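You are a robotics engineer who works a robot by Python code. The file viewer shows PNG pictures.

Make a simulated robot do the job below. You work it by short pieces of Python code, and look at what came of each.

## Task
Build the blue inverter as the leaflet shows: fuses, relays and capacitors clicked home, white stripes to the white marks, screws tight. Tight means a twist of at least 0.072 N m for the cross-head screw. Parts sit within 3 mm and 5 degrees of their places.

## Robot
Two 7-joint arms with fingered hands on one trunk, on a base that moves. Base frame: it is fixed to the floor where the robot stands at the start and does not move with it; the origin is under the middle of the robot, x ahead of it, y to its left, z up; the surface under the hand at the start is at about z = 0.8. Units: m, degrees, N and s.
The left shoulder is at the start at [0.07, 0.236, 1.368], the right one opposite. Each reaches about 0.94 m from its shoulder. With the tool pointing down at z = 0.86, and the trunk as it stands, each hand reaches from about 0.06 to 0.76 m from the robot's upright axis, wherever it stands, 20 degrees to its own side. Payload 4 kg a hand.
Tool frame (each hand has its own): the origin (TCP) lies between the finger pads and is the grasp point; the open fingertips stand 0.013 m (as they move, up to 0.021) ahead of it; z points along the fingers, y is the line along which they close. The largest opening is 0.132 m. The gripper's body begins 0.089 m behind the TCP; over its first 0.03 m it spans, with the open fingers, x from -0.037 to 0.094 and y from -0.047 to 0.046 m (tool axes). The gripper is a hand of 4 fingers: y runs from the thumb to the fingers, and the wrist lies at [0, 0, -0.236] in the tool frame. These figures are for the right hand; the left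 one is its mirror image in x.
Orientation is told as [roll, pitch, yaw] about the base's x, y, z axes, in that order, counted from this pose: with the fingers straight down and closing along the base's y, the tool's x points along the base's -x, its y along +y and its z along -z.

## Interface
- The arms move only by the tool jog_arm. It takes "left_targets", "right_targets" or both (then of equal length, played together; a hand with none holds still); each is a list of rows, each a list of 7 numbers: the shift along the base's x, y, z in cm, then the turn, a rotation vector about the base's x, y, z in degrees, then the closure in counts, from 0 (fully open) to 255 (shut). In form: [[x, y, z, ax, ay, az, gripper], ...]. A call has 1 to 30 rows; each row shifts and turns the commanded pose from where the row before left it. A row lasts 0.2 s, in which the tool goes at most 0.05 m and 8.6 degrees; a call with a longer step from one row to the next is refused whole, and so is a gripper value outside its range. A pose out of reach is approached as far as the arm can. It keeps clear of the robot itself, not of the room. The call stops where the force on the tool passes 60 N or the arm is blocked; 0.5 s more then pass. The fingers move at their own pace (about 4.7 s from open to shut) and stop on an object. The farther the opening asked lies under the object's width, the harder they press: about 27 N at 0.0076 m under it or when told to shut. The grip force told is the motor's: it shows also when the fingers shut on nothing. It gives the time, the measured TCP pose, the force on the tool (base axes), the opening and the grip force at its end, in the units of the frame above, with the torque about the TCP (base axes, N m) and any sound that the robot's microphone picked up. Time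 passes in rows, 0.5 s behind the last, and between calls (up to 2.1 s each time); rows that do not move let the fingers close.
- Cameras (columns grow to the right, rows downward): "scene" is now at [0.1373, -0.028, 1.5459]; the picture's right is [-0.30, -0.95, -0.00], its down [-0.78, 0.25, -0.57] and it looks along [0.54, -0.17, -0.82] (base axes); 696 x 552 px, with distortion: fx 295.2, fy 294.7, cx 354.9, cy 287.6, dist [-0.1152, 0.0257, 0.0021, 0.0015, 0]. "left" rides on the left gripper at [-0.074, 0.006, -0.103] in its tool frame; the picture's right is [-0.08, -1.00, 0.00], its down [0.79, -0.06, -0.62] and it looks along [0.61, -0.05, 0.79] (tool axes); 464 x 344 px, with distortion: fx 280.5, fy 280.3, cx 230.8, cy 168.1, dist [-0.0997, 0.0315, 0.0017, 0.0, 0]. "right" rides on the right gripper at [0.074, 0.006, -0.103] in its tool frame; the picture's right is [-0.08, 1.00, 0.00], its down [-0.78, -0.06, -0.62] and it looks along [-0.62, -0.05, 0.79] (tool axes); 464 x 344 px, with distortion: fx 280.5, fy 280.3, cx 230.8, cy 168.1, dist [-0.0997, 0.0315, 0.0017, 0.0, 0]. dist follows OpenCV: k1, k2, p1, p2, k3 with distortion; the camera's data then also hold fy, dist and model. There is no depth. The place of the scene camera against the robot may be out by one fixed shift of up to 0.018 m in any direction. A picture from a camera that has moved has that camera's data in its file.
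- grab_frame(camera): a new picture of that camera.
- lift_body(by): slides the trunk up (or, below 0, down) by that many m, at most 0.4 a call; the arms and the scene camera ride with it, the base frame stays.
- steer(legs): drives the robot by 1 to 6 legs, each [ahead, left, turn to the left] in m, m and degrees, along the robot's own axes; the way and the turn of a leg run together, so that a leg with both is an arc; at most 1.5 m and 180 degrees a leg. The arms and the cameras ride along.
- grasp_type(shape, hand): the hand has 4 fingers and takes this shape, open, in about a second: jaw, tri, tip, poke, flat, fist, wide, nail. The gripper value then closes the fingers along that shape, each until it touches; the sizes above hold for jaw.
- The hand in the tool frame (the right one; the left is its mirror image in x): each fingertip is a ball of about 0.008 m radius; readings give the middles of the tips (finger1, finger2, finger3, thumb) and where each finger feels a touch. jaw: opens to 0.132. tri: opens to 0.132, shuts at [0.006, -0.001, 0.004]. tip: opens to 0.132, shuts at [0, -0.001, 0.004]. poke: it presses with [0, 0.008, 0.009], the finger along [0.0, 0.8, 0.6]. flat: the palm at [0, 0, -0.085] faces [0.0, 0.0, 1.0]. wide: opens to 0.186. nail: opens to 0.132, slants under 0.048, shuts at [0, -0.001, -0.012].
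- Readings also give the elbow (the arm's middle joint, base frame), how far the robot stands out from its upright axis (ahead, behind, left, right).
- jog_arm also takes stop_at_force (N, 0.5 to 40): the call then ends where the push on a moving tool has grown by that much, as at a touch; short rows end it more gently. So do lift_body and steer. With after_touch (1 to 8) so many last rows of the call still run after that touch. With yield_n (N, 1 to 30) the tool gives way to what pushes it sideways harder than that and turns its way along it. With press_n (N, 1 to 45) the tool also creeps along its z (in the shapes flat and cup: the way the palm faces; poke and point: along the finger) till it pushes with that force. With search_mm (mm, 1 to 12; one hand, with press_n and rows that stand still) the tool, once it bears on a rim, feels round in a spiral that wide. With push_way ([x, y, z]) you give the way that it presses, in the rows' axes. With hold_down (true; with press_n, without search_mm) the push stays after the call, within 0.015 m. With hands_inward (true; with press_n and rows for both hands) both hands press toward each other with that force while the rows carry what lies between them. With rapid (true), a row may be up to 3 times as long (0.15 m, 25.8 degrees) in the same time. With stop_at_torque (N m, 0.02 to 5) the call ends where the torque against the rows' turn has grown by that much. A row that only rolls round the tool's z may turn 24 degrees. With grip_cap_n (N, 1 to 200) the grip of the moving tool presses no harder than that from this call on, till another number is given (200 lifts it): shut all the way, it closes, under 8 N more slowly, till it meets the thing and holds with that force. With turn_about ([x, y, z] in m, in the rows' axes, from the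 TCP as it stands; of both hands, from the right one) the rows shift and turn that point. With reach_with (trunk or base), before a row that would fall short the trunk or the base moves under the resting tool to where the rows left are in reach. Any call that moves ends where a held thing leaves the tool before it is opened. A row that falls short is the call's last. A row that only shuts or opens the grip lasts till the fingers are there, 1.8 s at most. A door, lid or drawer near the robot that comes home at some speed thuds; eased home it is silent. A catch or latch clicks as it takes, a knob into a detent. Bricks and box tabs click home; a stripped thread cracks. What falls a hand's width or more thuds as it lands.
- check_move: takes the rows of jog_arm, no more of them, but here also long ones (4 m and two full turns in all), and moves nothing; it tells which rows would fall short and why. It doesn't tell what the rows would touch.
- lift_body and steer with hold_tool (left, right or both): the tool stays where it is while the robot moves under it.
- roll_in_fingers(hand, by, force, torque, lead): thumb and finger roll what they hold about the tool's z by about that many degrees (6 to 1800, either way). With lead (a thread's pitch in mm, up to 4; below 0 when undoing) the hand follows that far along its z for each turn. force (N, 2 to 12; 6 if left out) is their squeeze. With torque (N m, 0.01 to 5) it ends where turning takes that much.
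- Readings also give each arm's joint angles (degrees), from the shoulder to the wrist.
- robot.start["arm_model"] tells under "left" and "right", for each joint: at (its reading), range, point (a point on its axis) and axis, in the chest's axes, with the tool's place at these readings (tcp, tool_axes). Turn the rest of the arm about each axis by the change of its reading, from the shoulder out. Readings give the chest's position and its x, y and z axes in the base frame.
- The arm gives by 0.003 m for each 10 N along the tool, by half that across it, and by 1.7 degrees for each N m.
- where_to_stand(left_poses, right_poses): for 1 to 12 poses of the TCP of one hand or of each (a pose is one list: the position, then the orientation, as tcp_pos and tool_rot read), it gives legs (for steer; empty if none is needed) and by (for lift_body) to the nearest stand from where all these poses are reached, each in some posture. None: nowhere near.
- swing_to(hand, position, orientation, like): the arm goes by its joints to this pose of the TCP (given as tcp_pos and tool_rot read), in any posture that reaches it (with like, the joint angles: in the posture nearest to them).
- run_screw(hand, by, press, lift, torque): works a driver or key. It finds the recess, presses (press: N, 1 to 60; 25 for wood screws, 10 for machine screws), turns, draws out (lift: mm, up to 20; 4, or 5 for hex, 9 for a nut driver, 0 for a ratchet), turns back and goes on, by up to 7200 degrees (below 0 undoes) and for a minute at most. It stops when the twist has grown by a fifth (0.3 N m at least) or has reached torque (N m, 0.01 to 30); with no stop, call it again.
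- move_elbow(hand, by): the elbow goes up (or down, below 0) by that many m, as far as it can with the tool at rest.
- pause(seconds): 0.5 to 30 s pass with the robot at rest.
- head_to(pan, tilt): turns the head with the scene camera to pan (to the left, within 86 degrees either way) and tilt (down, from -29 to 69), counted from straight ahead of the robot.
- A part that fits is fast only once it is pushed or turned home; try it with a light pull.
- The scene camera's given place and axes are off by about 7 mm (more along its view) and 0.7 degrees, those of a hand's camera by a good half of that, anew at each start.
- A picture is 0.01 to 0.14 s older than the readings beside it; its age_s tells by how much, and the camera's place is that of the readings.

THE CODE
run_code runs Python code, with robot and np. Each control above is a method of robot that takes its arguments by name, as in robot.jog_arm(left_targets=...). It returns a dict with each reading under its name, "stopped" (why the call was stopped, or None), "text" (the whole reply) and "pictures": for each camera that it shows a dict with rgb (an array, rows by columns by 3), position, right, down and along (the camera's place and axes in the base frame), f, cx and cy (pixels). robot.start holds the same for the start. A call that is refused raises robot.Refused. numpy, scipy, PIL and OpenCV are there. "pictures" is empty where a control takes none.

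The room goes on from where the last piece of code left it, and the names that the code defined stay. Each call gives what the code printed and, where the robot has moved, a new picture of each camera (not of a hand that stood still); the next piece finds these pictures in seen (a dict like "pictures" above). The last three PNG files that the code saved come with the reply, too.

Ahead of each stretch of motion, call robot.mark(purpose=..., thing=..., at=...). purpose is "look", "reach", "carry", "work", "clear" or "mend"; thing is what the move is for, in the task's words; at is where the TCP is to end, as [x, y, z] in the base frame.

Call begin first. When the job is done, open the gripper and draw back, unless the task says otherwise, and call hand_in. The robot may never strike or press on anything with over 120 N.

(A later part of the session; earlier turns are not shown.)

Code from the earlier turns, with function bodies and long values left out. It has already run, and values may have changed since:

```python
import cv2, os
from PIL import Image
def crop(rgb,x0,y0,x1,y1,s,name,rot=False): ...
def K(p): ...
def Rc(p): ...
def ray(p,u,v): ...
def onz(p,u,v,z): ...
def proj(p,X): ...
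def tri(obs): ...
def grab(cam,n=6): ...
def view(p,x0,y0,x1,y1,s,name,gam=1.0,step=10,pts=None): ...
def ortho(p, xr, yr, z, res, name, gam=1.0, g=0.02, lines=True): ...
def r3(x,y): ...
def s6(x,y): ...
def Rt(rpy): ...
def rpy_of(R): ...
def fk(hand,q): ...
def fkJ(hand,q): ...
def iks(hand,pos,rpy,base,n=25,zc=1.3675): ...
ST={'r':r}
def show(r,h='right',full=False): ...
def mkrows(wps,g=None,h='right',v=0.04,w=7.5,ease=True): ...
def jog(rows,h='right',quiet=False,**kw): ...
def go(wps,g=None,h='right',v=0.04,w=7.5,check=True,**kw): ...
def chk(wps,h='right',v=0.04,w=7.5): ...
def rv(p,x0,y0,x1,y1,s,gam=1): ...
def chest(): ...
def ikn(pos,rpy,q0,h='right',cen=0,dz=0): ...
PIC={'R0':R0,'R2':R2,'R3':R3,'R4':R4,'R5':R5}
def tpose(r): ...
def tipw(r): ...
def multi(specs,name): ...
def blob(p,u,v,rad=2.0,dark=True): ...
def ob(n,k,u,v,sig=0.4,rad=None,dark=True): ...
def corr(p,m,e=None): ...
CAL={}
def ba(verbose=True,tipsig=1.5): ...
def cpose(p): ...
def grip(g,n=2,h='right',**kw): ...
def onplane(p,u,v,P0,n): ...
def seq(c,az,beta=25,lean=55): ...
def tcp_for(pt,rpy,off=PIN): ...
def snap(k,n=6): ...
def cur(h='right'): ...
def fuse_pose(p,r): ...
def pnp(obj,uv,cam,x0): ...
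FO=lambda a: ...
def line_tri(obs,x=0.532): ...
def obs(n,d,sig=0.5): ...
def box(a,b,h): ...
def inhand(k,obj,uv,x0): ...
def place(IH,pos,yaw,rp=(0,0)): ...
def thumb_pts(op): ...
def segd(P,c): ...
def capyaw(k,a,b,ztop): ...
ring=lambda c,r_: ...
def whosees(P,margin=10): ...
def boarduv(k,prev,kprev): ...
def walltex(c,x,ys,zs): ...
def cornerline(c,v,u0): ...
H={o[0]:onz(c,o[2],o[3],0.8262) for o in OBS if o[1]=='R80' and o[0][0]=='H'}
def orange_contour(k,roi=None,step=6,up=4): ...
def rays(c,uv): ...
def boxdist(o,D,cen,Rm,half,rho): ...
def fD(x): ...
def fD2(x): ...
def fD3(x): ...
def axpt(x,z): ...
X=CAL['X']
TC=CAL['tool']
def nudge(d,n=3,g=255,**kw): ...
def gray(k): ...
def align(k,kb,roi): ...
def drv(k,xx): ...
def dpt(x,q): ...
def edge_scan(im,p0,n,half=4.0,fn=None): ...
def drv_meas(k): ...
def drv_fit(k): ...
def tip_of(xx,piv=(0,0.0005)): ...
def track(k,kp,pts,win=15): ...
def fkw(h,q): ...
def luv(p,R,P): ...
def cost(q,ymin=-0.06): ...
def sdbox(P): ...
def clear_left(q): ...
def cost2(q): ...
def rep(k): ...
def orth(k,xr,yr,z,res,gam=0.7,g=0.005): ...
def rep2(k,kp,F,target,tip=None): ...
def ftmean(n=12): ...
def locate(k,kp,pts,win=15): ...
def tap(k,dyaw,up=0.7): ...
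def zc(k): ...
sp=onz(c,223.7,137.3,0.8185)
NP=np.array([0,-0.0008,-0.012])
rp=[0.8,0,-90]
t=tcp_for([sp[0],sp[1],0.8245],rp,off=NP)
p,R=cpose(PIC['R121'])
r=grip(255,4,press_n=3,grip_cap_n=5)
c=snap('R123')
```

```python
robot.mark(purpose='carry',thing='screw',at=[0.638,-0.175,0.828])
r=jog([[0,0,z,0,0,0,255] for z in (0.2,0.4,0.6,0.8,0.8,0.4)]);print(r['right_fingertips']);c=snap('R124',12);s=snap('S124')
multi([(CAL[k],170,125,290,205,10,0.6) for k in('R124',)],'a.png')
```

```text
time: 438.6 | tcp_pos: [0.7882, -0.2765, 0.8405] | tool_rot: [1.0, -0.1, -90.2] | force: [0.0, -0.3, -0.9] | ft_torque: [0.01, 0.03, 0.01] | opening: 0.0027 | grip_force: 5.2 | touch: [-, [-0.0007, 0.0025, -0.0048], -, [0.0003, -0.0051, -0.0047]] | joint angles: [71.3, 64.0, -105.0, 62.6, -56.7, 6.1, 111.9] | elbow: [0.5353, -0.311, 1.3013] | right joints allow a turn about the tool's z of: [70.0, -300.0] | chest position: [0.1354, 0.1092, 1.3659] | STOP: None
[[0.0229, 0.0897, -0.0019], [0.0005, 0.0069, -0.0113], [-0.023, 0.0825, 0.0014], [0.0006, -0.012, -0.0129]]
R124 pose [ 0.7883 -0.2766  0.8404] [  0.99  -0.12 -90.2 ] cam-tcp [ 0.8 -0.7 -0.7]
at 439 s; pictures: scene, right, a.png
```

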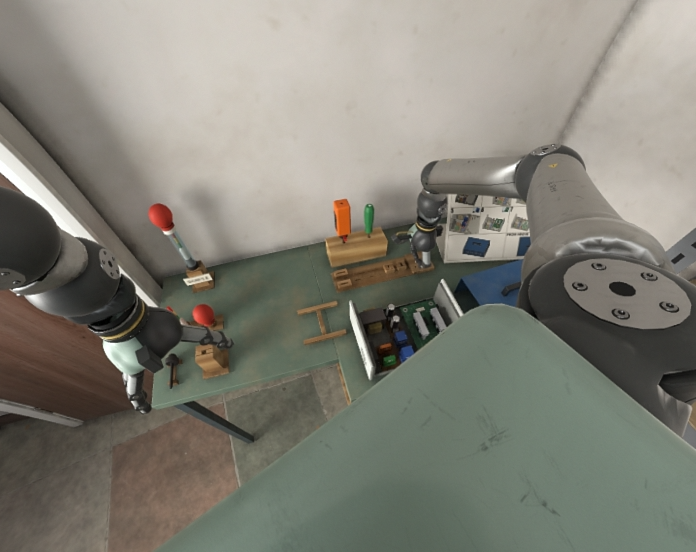

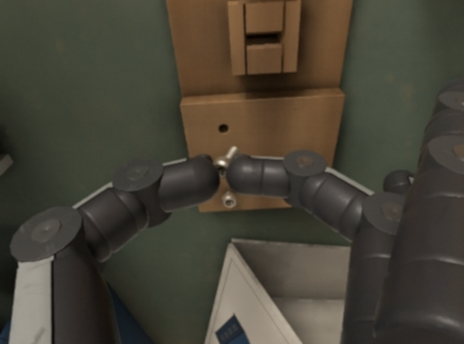

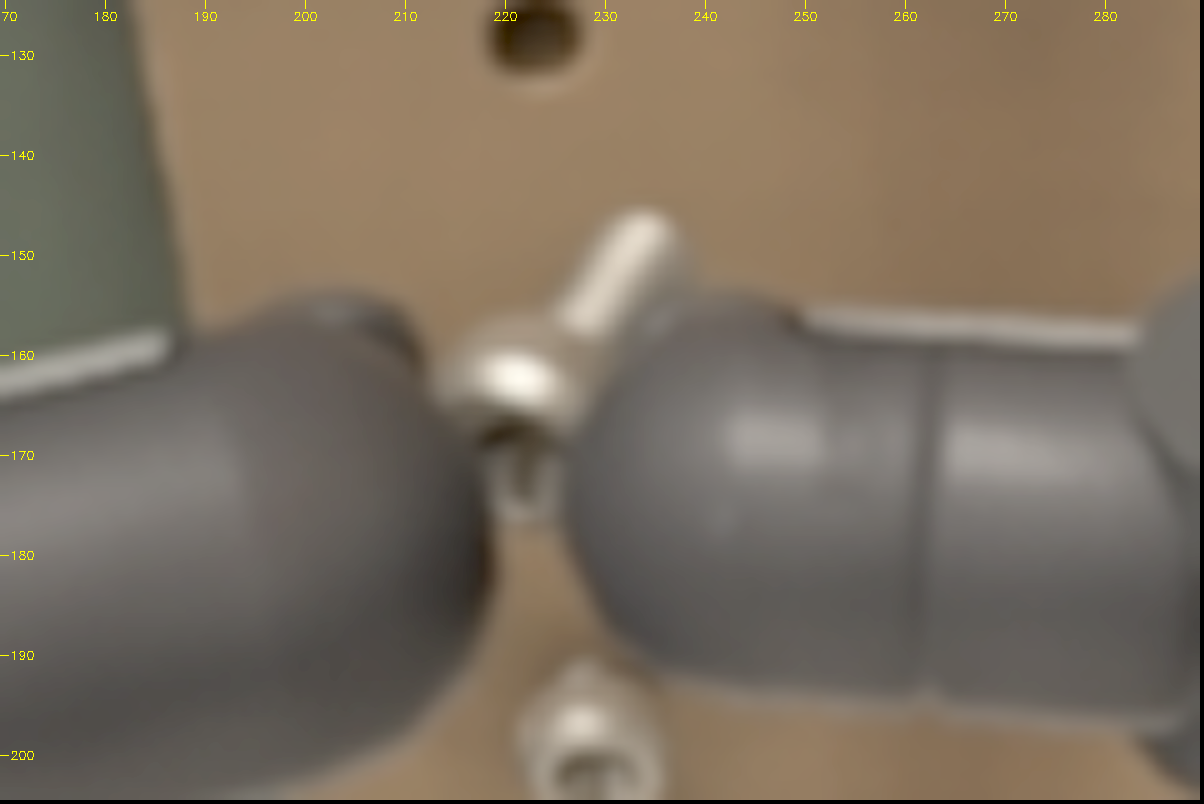

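```python
c=snap('R124',30);multi([(c,205,138,250,183,22,0.8)],'a.png')
o_=np.array(TC['position'])
def tip_on_ray(top,u,v,L):
    d=ray(TC,u,v);w=o_-top;b=w@d;t=-b+np.sqrt(max(b*b-(w@w-L*L),0));return o_+t*d
print('R122 top',onplane(TC,227,171.7,[0,0,0.8081-0.8185],[0,0,1]),'R123',onplane(TC,223.3,177,[0,0,0.8082-0.8185],[0,0,1]))
for zt in(-0.009,-0.008,-0.007,-0.006):
    top=onplane(TC,221,170.7,[0,0,zt],[0,0,1])
    for L in(0.0165,0.0185):
        tp=tip_on_ray(top,234.3,149.3,L);a=(tp-top)/L;print((top*1000).round(1),L,(tp*1000).round(1),np.degrees(np.arcsin(a[:2])).round(1))
print(onz(c,218.2,128,0.8117),onz(c,227.8,128,0.8117))
```

```text
R124 pose [ 0.7883 -0.2766  0.8404] [  0.99  -0.12 -90.2 ] cam-tcp [ 0.8 -0.7 -0.7]
R122 top [ 0.0007  0.0001 -0.0104] R123 [-0.0019 -0.0016 -0.0103]
[ 0.3 -2.4 -9. ] 0.0165 [-0.1  3.2  6.5] [-1.7 19.7]
[ 0.3 -2.4 -9. ] 0.0185 [-1.5  3.1  8.6] [-5.8 17.3]
[-0.4 -2.5 -8. ] 0.0165 [-0.8  3.1  7.5] [-1.3 19.9]
[-0.4 -2.5 -8. ] 0.0185 [-2.2  3.1  9.6] [-5.4 17.5]
[-1.2 -2.6 -7. ] 0.0165 [-1.5  3.1  8.5] [-0.8 20.2]
[-1.2 -2.6 -7. ] 0.0185 [-2.8  3.  10.5] [-5.  17.7]
[-2.  -2.7 -6. ] 0.0165 [-2.1  3.1  9.5] [-0.4 20.4]
[-2.  -2.7 -6. ] 0.0185 [-3.5  3.  11.5] [-4.7 17.9]
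[ 0.7839 -0.2778  0.8117] [ 0.7888 -0.2783  0.8117]
at 439 s; pictures: a.png
```

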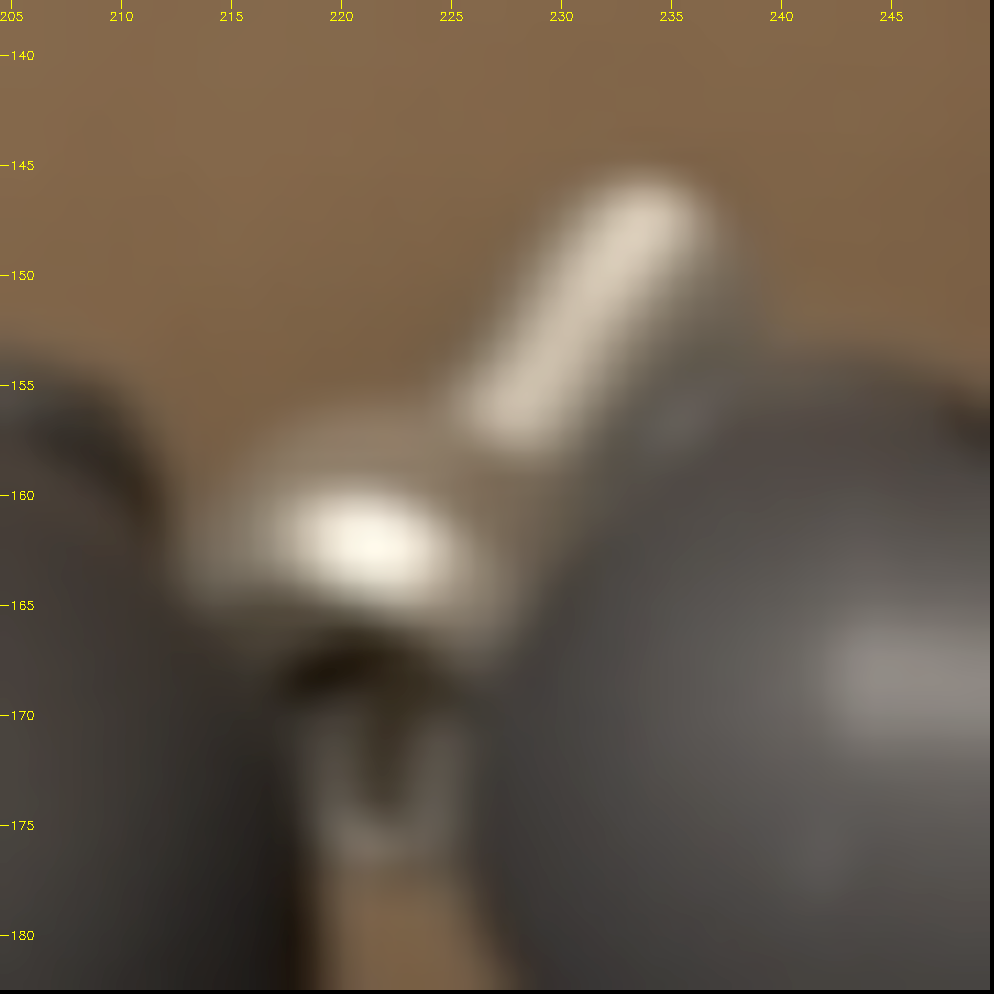

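```python
top=onplane(TC,221,170.7,[0,0,-0.008],[0,0,1]);STP=tip_on_ray(top,234.3,149.5,0.0185);ax=(STP-top)/0.0185
for ro in(-12,12): print(ro,np.degrees(Rt([ro,0,-105])@ax))
rp=[-12,-2,-105];print(np.degrees(Rt(rp)@ax),np.degrees(Rt([-12,2,-105])@ax))
if np.linalg.norm((Rt([-12,2,-105])@ax)[:2])<np.linalg.norm((Rt(rp)@ax)[:2]): rp=[-12,2,-105]
t=tcp_for(H['HFL']+[0,0,0.012],rp,off=STP);print(t,[(t+Rt(rp)@np.array(f)-[0,0,0.016]).round(4) for f in ST['r']['right_fingertips']+[[0,-0.033,-0.02],[0,-0.052,-0.048]]])
r=go([([0.76,-0.225,0.885],[-4,0,-95]),([0.68,-0.178,0.89],rp),(t+[0.004,0,0.03],rp),(t,rp)],v=0.02);print(r['right_fingertips'])
c=snap('R125',15);p,R=cpose(PIC['R125']);multi([(c,170,100,290,190,10,0.7,[H['HFL'],p+R@STP,(p+R@STP)*[1,1,0]+[0,0,0.8262]])],'a.png')
```

```text
-12 [  3.8419  -6.9479 -56.743 ]
12 [ 25.6749 -12.798  -49.5965]
[  3.3303  -8.8574 -56.509 ] [  4.3553  -5.0317 -56.908 ]
[ 0.6366 -0.1722  0.8483] [array([ 0.7278, -0.1724,  0.8163]), array([ 0.6454, -0.1744,  0.8419]), array([ 0.7085, -0.2146,  0.8129]), array([ 0.6278, -0.1698,  0.8474]), array([ 0.6092, -0.1659,  0.8587]), array([ 0.5966, -0.1636,  0.89  ])]
time: 441.7 | tcp_pos: [0.6356, -0.1738, 0.8472] | tool_rot: [-12.2, 1.7, -105.2] | force: [0.1, -0.4, 0.0] | ft_torque: [-0.01, 0.01, 0.0] | opening: 0.0027 | grip_force: 4.6 | touch: [-, [-0.0008, 0.0016, -0.0055], -, [0.0001, -0.0056, -0.0036]] | joint angles: [68.5, 72.0, -101.8, 94.2, -63.4, 2.3, 145.8] | elbow: [0.5047, -0.342, 1.3056] | right joints allow a turn about the tool's z of: [30.0, -320.0] | chest position: [0.1361, 0.1105, 1.3657] | STOP: None
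[[0.0229, 0.0897, -0.0019], [0.0005, 0.0069, -0.0113], [-0.023, 0.0825, 0.0014], [0.0006, -0.012, -0.0129]]
R125 pose [ 0.6358 -0.1738  0.8473] [ -12.19    1.81 -105.16] cam-tcp [1.  0.1 0.9]
at 442 s; pictures: scene, right, a.png
```

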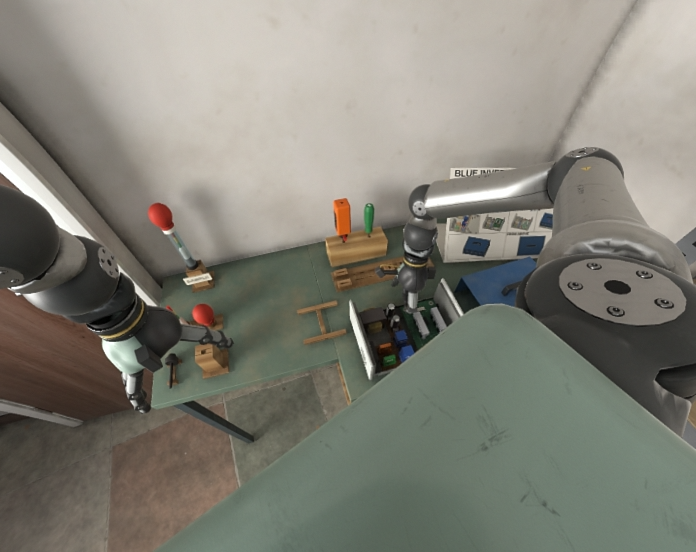

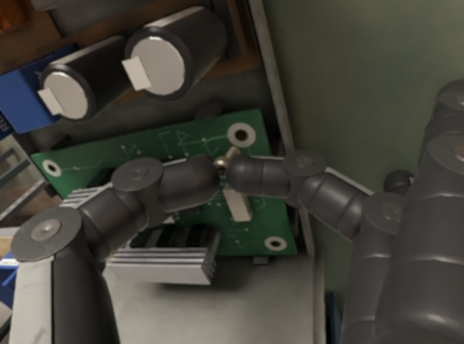

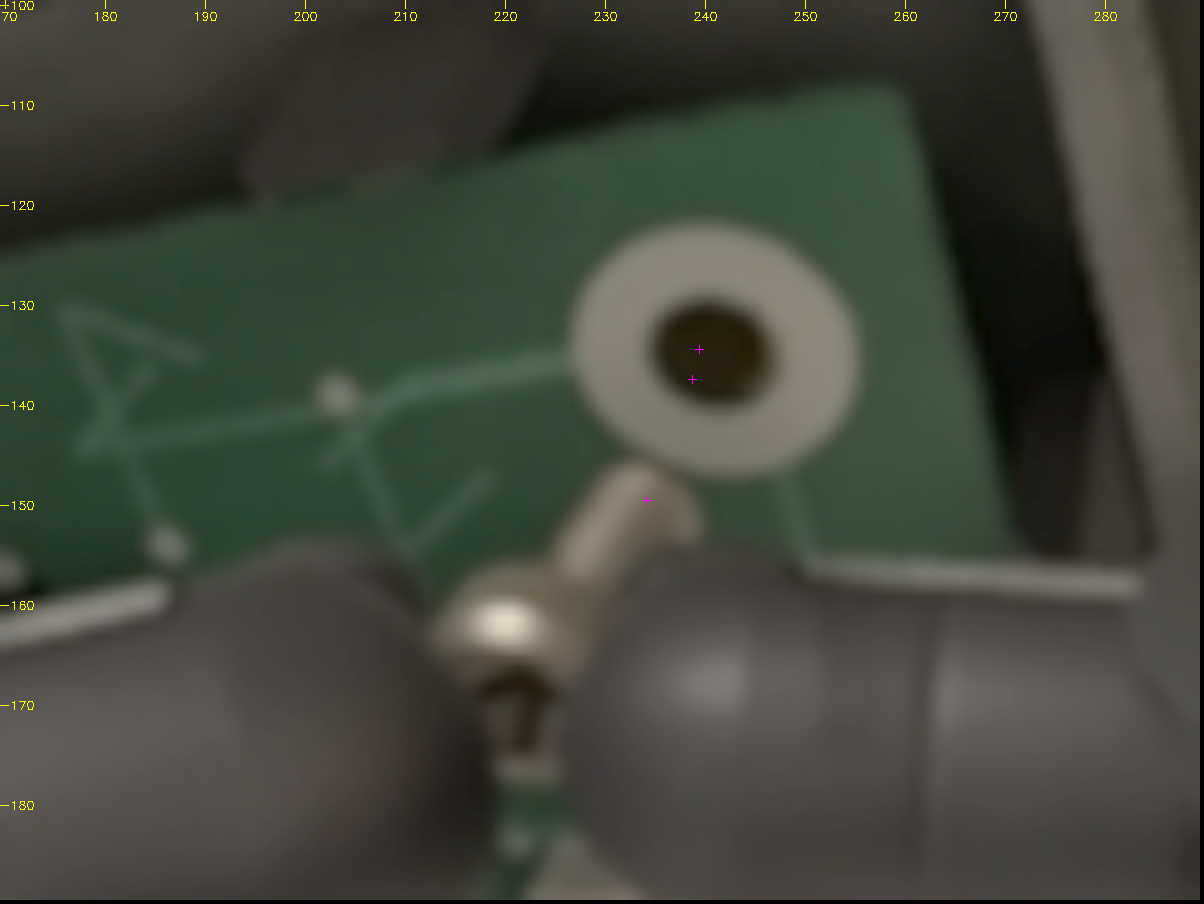

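```python
ZB=0.8262
STP=onplane(TC,234.7,149.8,[-0.0017,0,0],[1,0,0]);print(STP)
def herr(k,uv,tip):
    u,v=blob(PIC[k],*uv,7,True);p,R=cpose(PIC[k]);d=onz(CAL[k],u,v,ZB)-(p+R@tip);print(k,'hole px',u,v,'hole-tip',(d*1000).round(1));return d
d=herr('R125',(240.8,134.5),STP);hw=onz(CAL['R125'],240.8,134.5,ZB)
r=nudge(d+[0,0,0.003],4);c=snap('R126',10);d=herr('R126',proj(c,[hw])[0],STP);p,R=cpose(PIC['R126'])
multi([(c,195,120,275,185,14,0.7,[p+R@STP,(p+R@STP)*[1,1,0]+[0,0,ZB]])],'a.png')
```

```text
[-0.0017  0.0033  0.0084]
R125 hole px 240.69 134.81 hole-tip [  0.8   0.8 -12.2]
time: 442.8 | tcp_pos: [0.636, -0.1711, 0.8369] | tool_rot: [-12.2, 1.8, -105.2] | force: [0.7, 0.8, 0.1] | ft_torque: [0.04, 0.02, 0.02] | opening: 0.0008 | grip_force: 4.8 | touch: [-, [-0.0013, 0.0029, -0.0053], -, [-0.0009, -0.0055, -0.0042]] | joint angles: [67.4, 71.1, -102.0, 92.8, -62.1, 2.2, 145.3] | elbow: [0.5097, -0.3432, 1.3043] | right joints allow a turn about the tool's z of: [30.0, -320.0] | chest position: [0.1361, 0.1105, 1.3657] | STOP: None
R126 pose [ 0.6362 -0.1714  0.8369] [ -12.21    1.81 -105.17] cam-tcp [ 1.6 -1.7  0.3]
R126 hole px 237.94 148.06 hole-tip [ 1.1 -0.4 -1.8]
at 443 s; pictures: scene, right, a.png
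```

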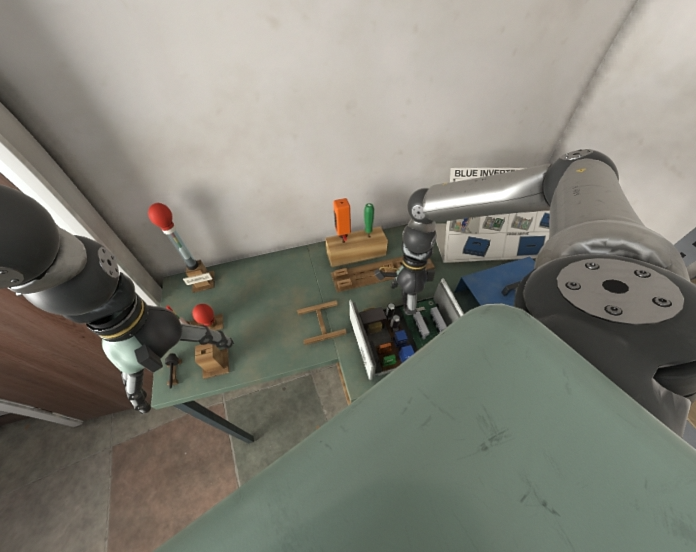

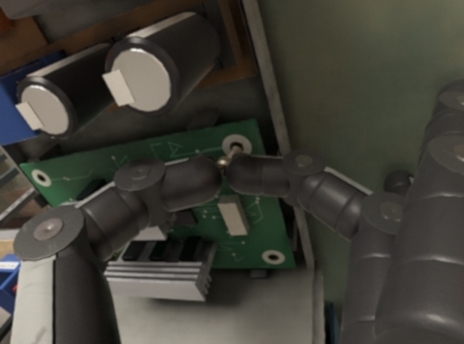

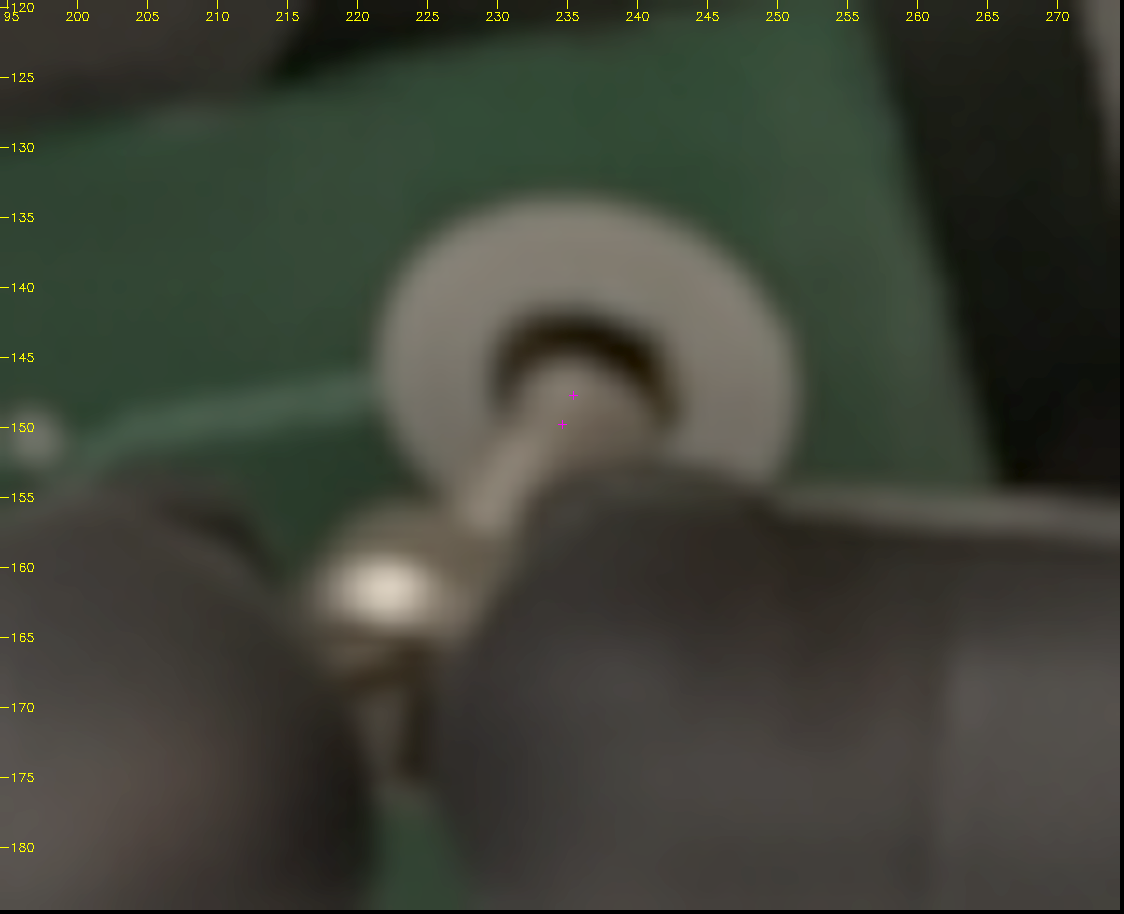

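```python
r=jog([[0.005,0,-0.1,0,0,0,255]]*6,stop_at_force=2);print(r['right_fingertips']);c=snap('R127',10);p,R=cpose(PIC['R127']);print((p+R@STP-hw)*1000)
multi([(c,195,120,275,185,14,0.7,[p+R@STP])],'a.png')
```

```text
time: 444.8 | tcp_pos: [0.6361, -0.172, 0.8316] | tool_rot: [-12.2, 1.7, -105.2] | force: [-0.7, 0.1, 1.5] | ft_torque: [0.01, -0.04, -0.03] | opening: 0.0008 | grip_force: 5.9 | touch: [-, [-0.0009, 0.0018, -0.0055], -, [-0.0008, -0.0049, -0.0044]] | joint angles: [66.8, 70.6, -102.0, 91.9, -61.5, 2.3, 145.0] | elbow: [0.5072, -0.3397, 1.3025] | right joints allow a turn about the tool's z of: [30.0, -320.0] | chest position: [0.1359, 0.1106, 1.3657] | stopped in row 6 (right hand): the force on the tool changed by as much as was asked; the commanded pose now lies on the row's line, as far along as the tool got | STOP: stopped in row 6 (right hand): the force on the tool changed by as much as was asked; the commanded pose now lies on the row's line, as far along as the tool got
[[0.0229, 0.0897, -0.0019], [0.0005, 0.0069, -0.0113], [-0.023, 0.0825, 0.0014], [0.0006, -0.012, -0.0129]]
R127 pose [ 0.6364 -0.1721  0.8315] [ -12.17    1.83 -105.22] cam-tcp [ 2.2 -0.9 -0.7]
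[-0.2592  0.6595 -3.6743]
at 445 s; pictures: scene, right, a.png
```

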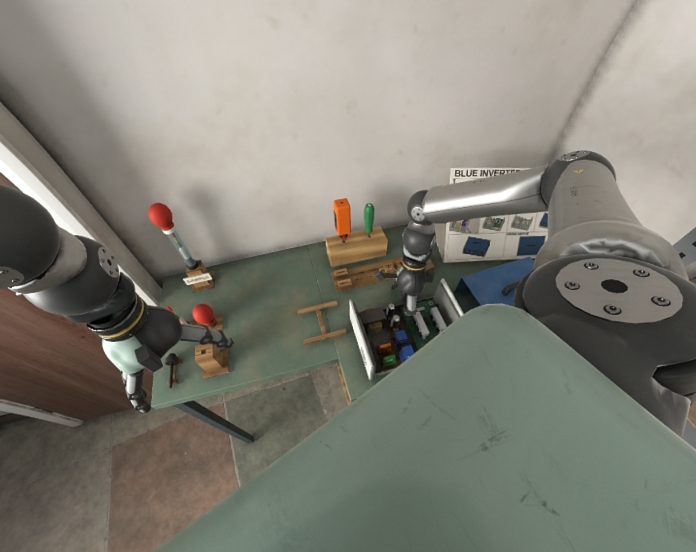

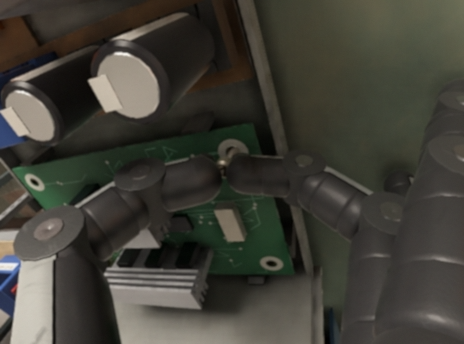

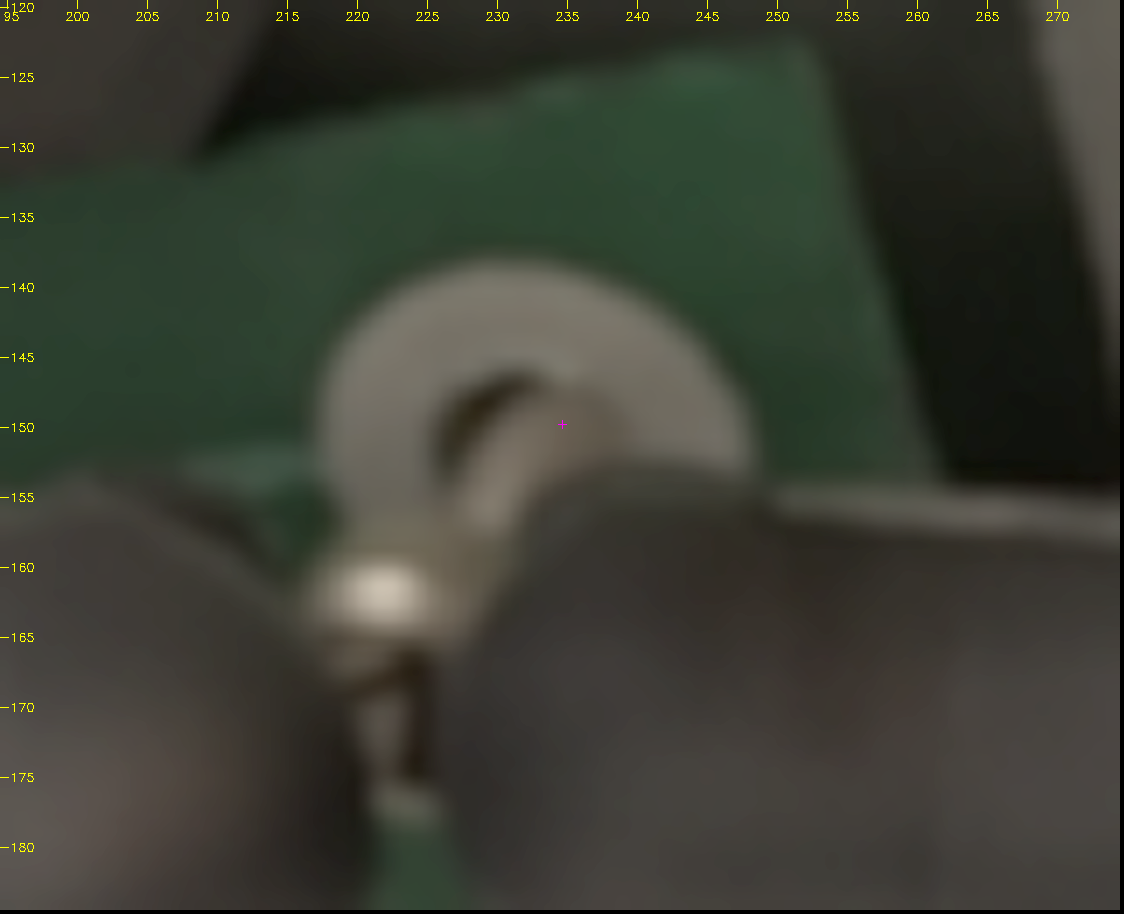

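```python
r=jog([[-0.04,0,0,0,0,0,255]]*3+[[0,0,0,0,0,0,255]]*2,press_n=2,push_way=[0,0,-1]);print(r['right_fingertips']);c=snap('R128',10);p,R=cpose(PIC['R128']);print((p+R@STP-hw)*1000)
FB=[(240.8,134.5,ZB),(275.5,243.5,ZB),(51.5,168,ZB),(186,154,ZB),(180,140,ZB),(203,139,ZB),(257,111,ZB)]
for k in('R126','R127','R128'): e,m=locate(k,'R125',FB[1:]);p,R=cpose(PIC[k]);print(k,m,((p+e+R@STP-hw)*1000).round(1))
multi([(c,195,120,275,185,14,0.7,[p+R@STP])],'a.png')
```

```text
time: 445.9 | tcp_pos: [0.6358, -0.1719, 0.8314] | tool_rot: [-12.1, 1.8, -105.2] | force: [1.3, 0.4, 3.3] | mean force: [-0.16, -0.2, 2.92] | ft_torque: [-0.03, 0.01, 0.02] | opening: 0.0011 | grip_force: 5.0 | touch: [-, [-0.0012, 0.0034, -0.0047], -, [-0.0003, -0.0055, -0.0036]] | joint angles: [66.7, 70.6, -102.0, 92.0, -61.4, 2.2, 145.0] | elbow: [0.5072, -0.3397, 1.3025] | right joints allow a turn about the tool's z of: [30.0, -320.0] | chest position: [0.1358, 0.1107, 1.3657] | STOP: None
[[0.0229, 0.0897, -0.0019], [0.0005, 0.0069, -0.0113], [-0.023, 0.0825, 0.0014], [0.0006, -0.012, -0.0129]]
R128 pose [ 0.6361 -0.172   0.8313] [ -12.08    1.89 -105.22] cam-tcp [ 2.3 -0.9 -0.8]
[-0.5391  0.7648 -3.8822]
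R126 (3, 0.04) [-0.4 -0.4  2.1]
R127 (3, 0.23) [ 0.1 -1.1 -3. ]
R128 (3, 0.24) [-0.2 -0.9 -3.2]
at 446 s; pictures: scene, a.png
```

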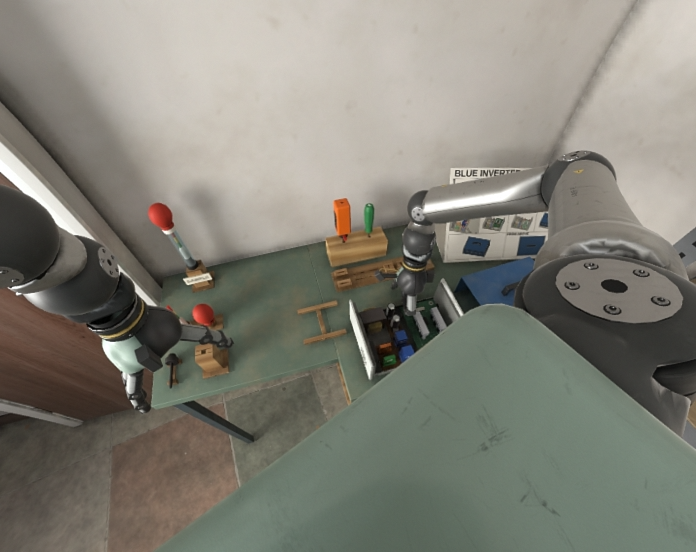

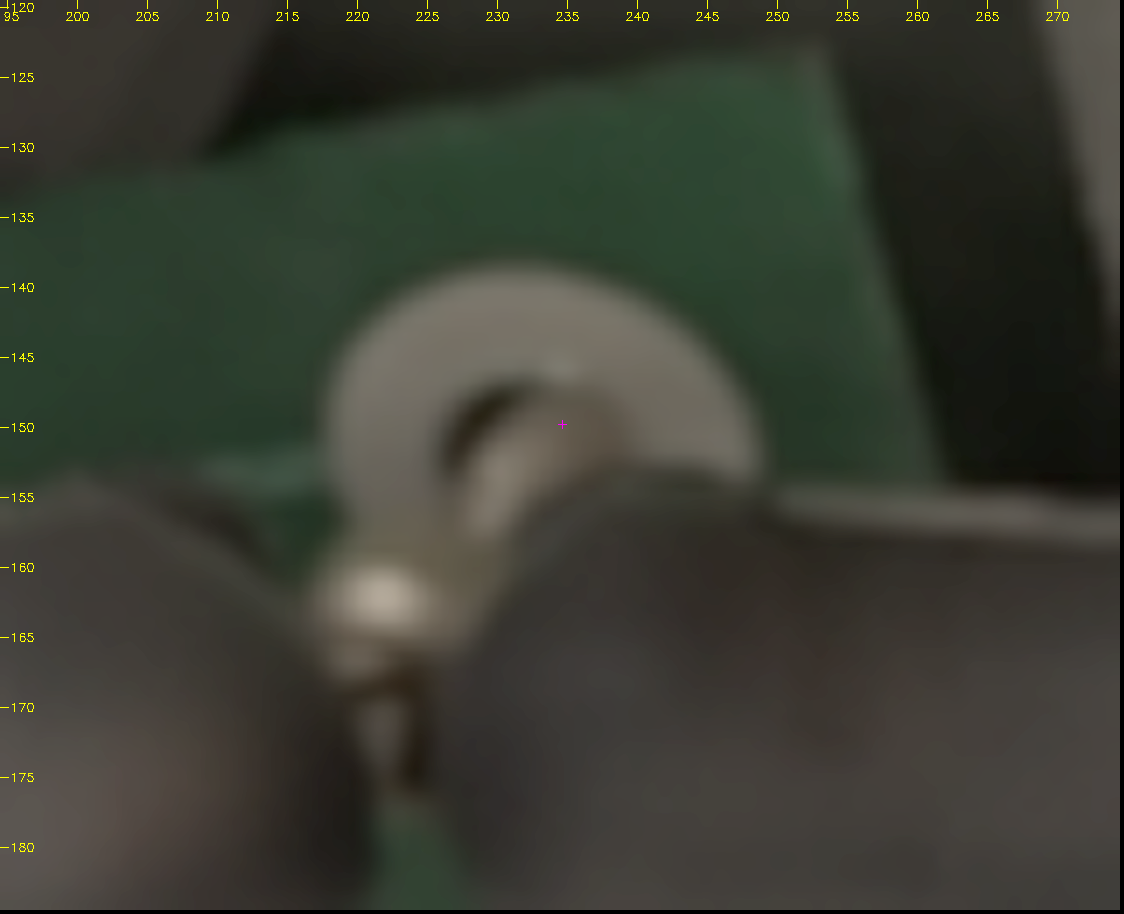

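```python
c=snap('R128',40)
def enh(k,x0,y0,x1,y1,s,lo=30,hi=130,sat=3):
    a=cv2.resize(PIC[k]['rgb'][y0:y1,x0:x1].astype(np.float32),None,fx=s,fy=s,interpolation=cv2.INTER_LANCZOS4);m=a.mean(2,keepdims=True);a=m+(a-m)*sat
    return np.clip((a-lo)/(hi-lo)*255,0,255).astype(np.uint8)
Image.fromarray(np.hstack([enh(k,212,135,250,182,12,10,120,2) for k in('R125','R126','R128')])).save('a.png')
print(ST['r']['right_touch'])
```

```text
R128 pose [ 0.6361 -0.172   0.8313] [ -12.08    1.89 -105.22] cam-tcp [ 2.3 -0.9 -0.8]
[None, [-0.0012, 0.0034, -0.0047], None, [-0.0003, -0.0055, -0.0036]]
at 446 s; pictures: a.png
```

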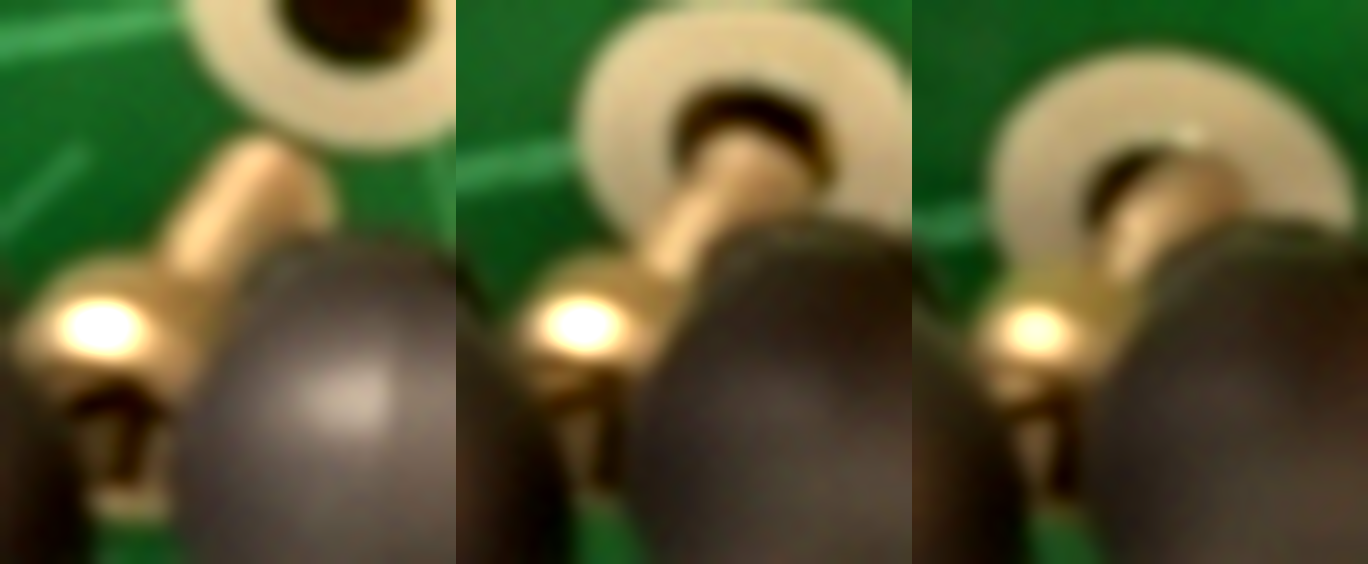

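```python
def hand_rel(k,ref='R125'):
    e,m=locate(k,ref,FB[1:]);p,R=cpose(PIC[k]);o=(p+e+R@STP-hw)*1000;print(k,m,o.round(1));return o
r=jog([[0,0,0.09,0,0,0,255]]*2+[[-0.02,0.02,0,0,0,0,255]]*2);c=snap('R129',20);hand_rel('R129')
Image.fromarray(np.hstack([enh(k,212,135,250,182,14,10,140,1.3) for k in('R128','R129')])).save('a.png')
```

```text
time: 446.8 | tcp_pos: [0.6353, -0.1727, 0.8338] | tool_rot: [-12.2, 1.8, -105.2] | force: [0.6, 0.0, -0.4] | ft_torque: [0.02, 0.01, 0.0] | opening: 0.0008 | grip_force: 5.0 | touch: [-, [-0.0001, 0.0009, -0.006], -, [-0.0018, -0.005, -0.0042]] | joint angles: [66.8, 70.9, -101.9, 92.5, -61.7, 2.1, 145.1] | elbow: [0.5064, -0.3422, 1.3023] | right joints allow a turn about the tool's z of: [30.0, -320.0] | chest position: [0.136, 0.1106, 1.3657] | STOP: None
R129 pose [ 0.6356 -0.1727  0.8338] [ -12.18    1.89 -105.21] cam-tcp [ 2.  -0.3  0.3]
R129 (3, 0.27) [-1.  -0.7 -1.6]
at 447 s; pictures: scene, a.png
```

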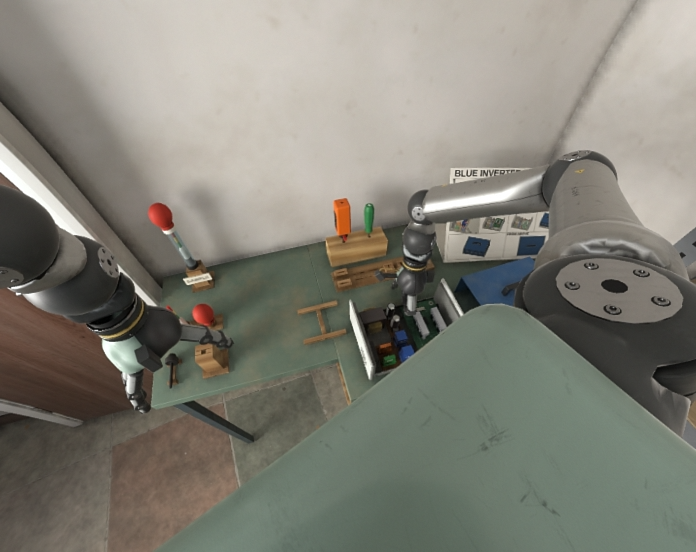

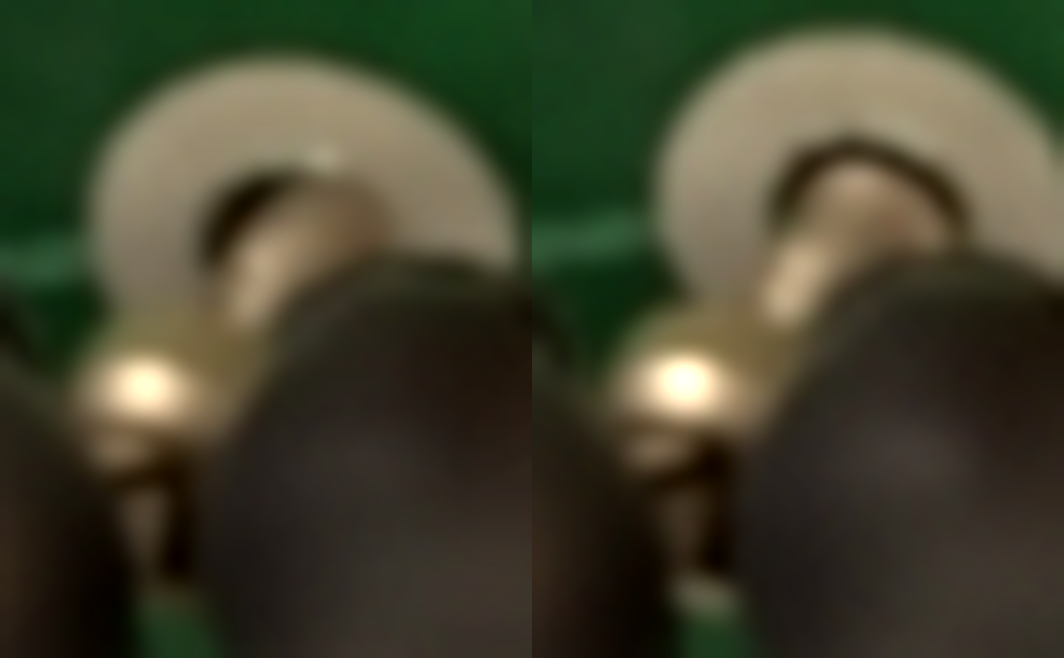

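```python
r=jog([[-0.005,0.01,-0.07,0,0,0,255]]*4+[[0,0,-0.07,0,0,0,255]]*3,stop_at_force=2);c=snap('R130',20);hand_rel('R130')
Image.fromarray(np.hstack([enh(k,212,135,250,182,12,10,140,1.3) for k in('R128','R129','R130')])).save('a.png')
```

```text
time: 448.5 | tcp_pos: [0.6353, -0.1729, 0.8292] | tool_rot: [-12.2, 1.8, -105.2] | force: [-0.2, 0.1, 0.6] | ft_torque: [0.0, 0.02, -0.02] | opening: 0.0008 | grip_force: 4.3 | touch: [-, [0.0, 0.002, -0.0059], -, [-0.0014, -0.0052, -0.0038]] | joint angles: [66.1, 70.3, -102.0, 91.8, -60.9, 2.0, 145.0] | elbow: [0.5089, -0.3384, 1.3002] | right joints allow a turn about the tool's z of: [30.0, -320.0] | chest position: [0.1361, 0.1105, 1.3657] | STOP: None
R130 pose [ 0.6353 -0.1729  0.829 ] [ -12.19    1.85 -105.21] cam-tcp [ 0.3  0.2 -1.5]
R130 (2, 0.1) [-1.4  0.  -7.4]
at 449 s; pictures: scene, right, a.png
```

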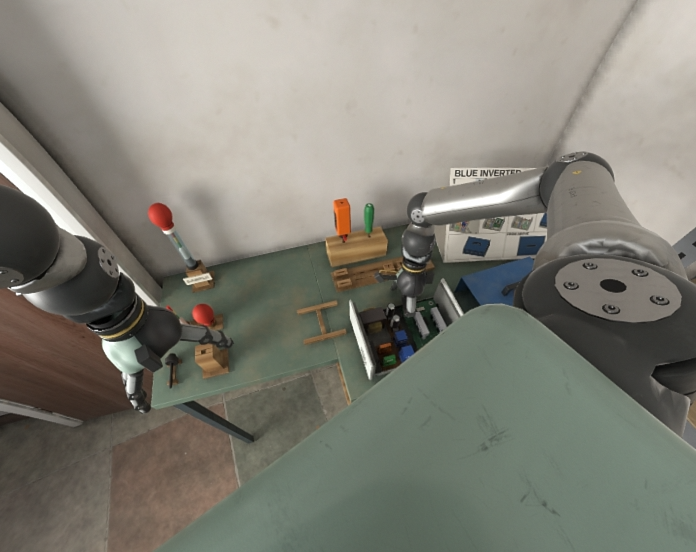

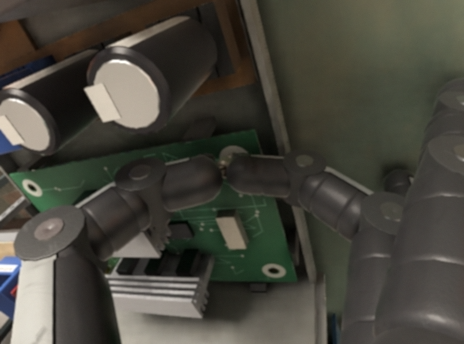

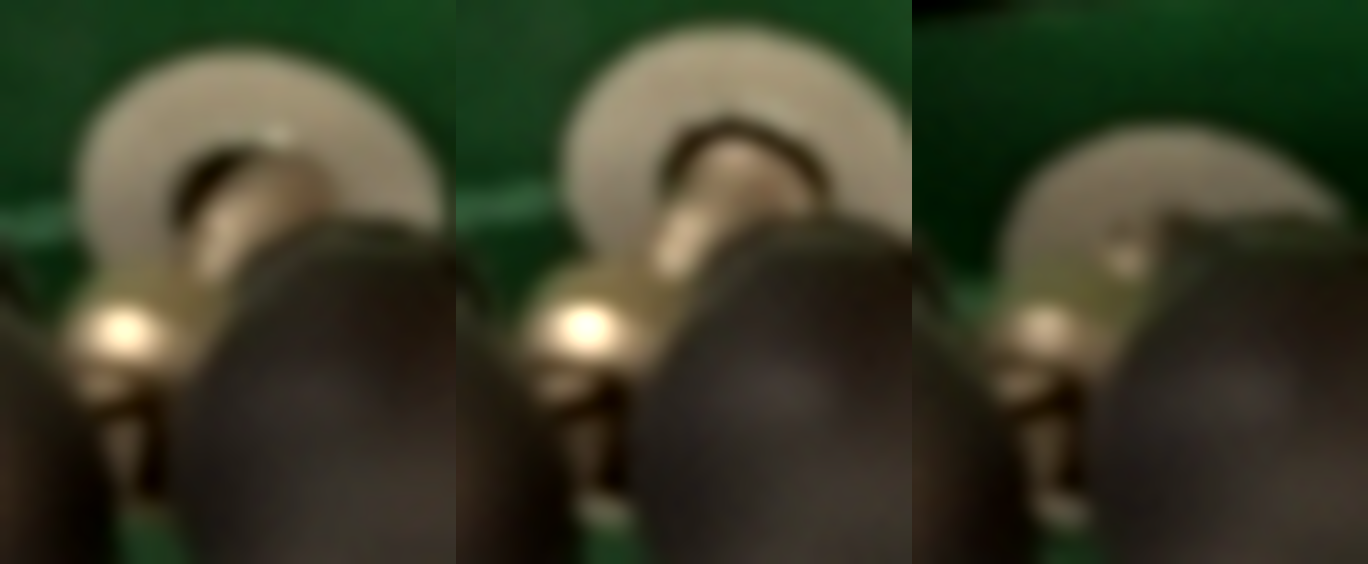

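```python
r=jog([[0.07,-0.015,0,0,0,0,255]]*3+[[0,0,0,0,0,0,224]]);c=snap('R131',20)
Image.fromarray(np.hstack([enh(k,205,135,255,182,14,10,140,1.3) for k in('R130','R131')])).save('a.png')
```

```text
time: 450.7 | tcp_pos: [0.6359, -0.1721, 0.8283] | tool_rot: [-12.2, 1.8, -105.2] | force: [-0.1, 0.2, -0.5] | ft_torque: [0.02, -0.06, 0.03] | opening: 0.0154 | grip_force: 0.1 | joint angles: [66.2, 70.2, -101.9, 91.4, -61.1, 2.2, 144.8] | elbow: [0.511, -0.3389, 1.2972] | right joints allow a turn about the tool's z of: [30.0, -320.0] | chest position: [0.1361, 0.1106, 1.3657] | STOP: None
R131 pose [ 0.6366 -0.1721  0.8283] [ -12.13    1.87 -105.24] cam-tcp [4.5 0.3 0.2]
at 451 s; pictures: scene, right, a.png
```

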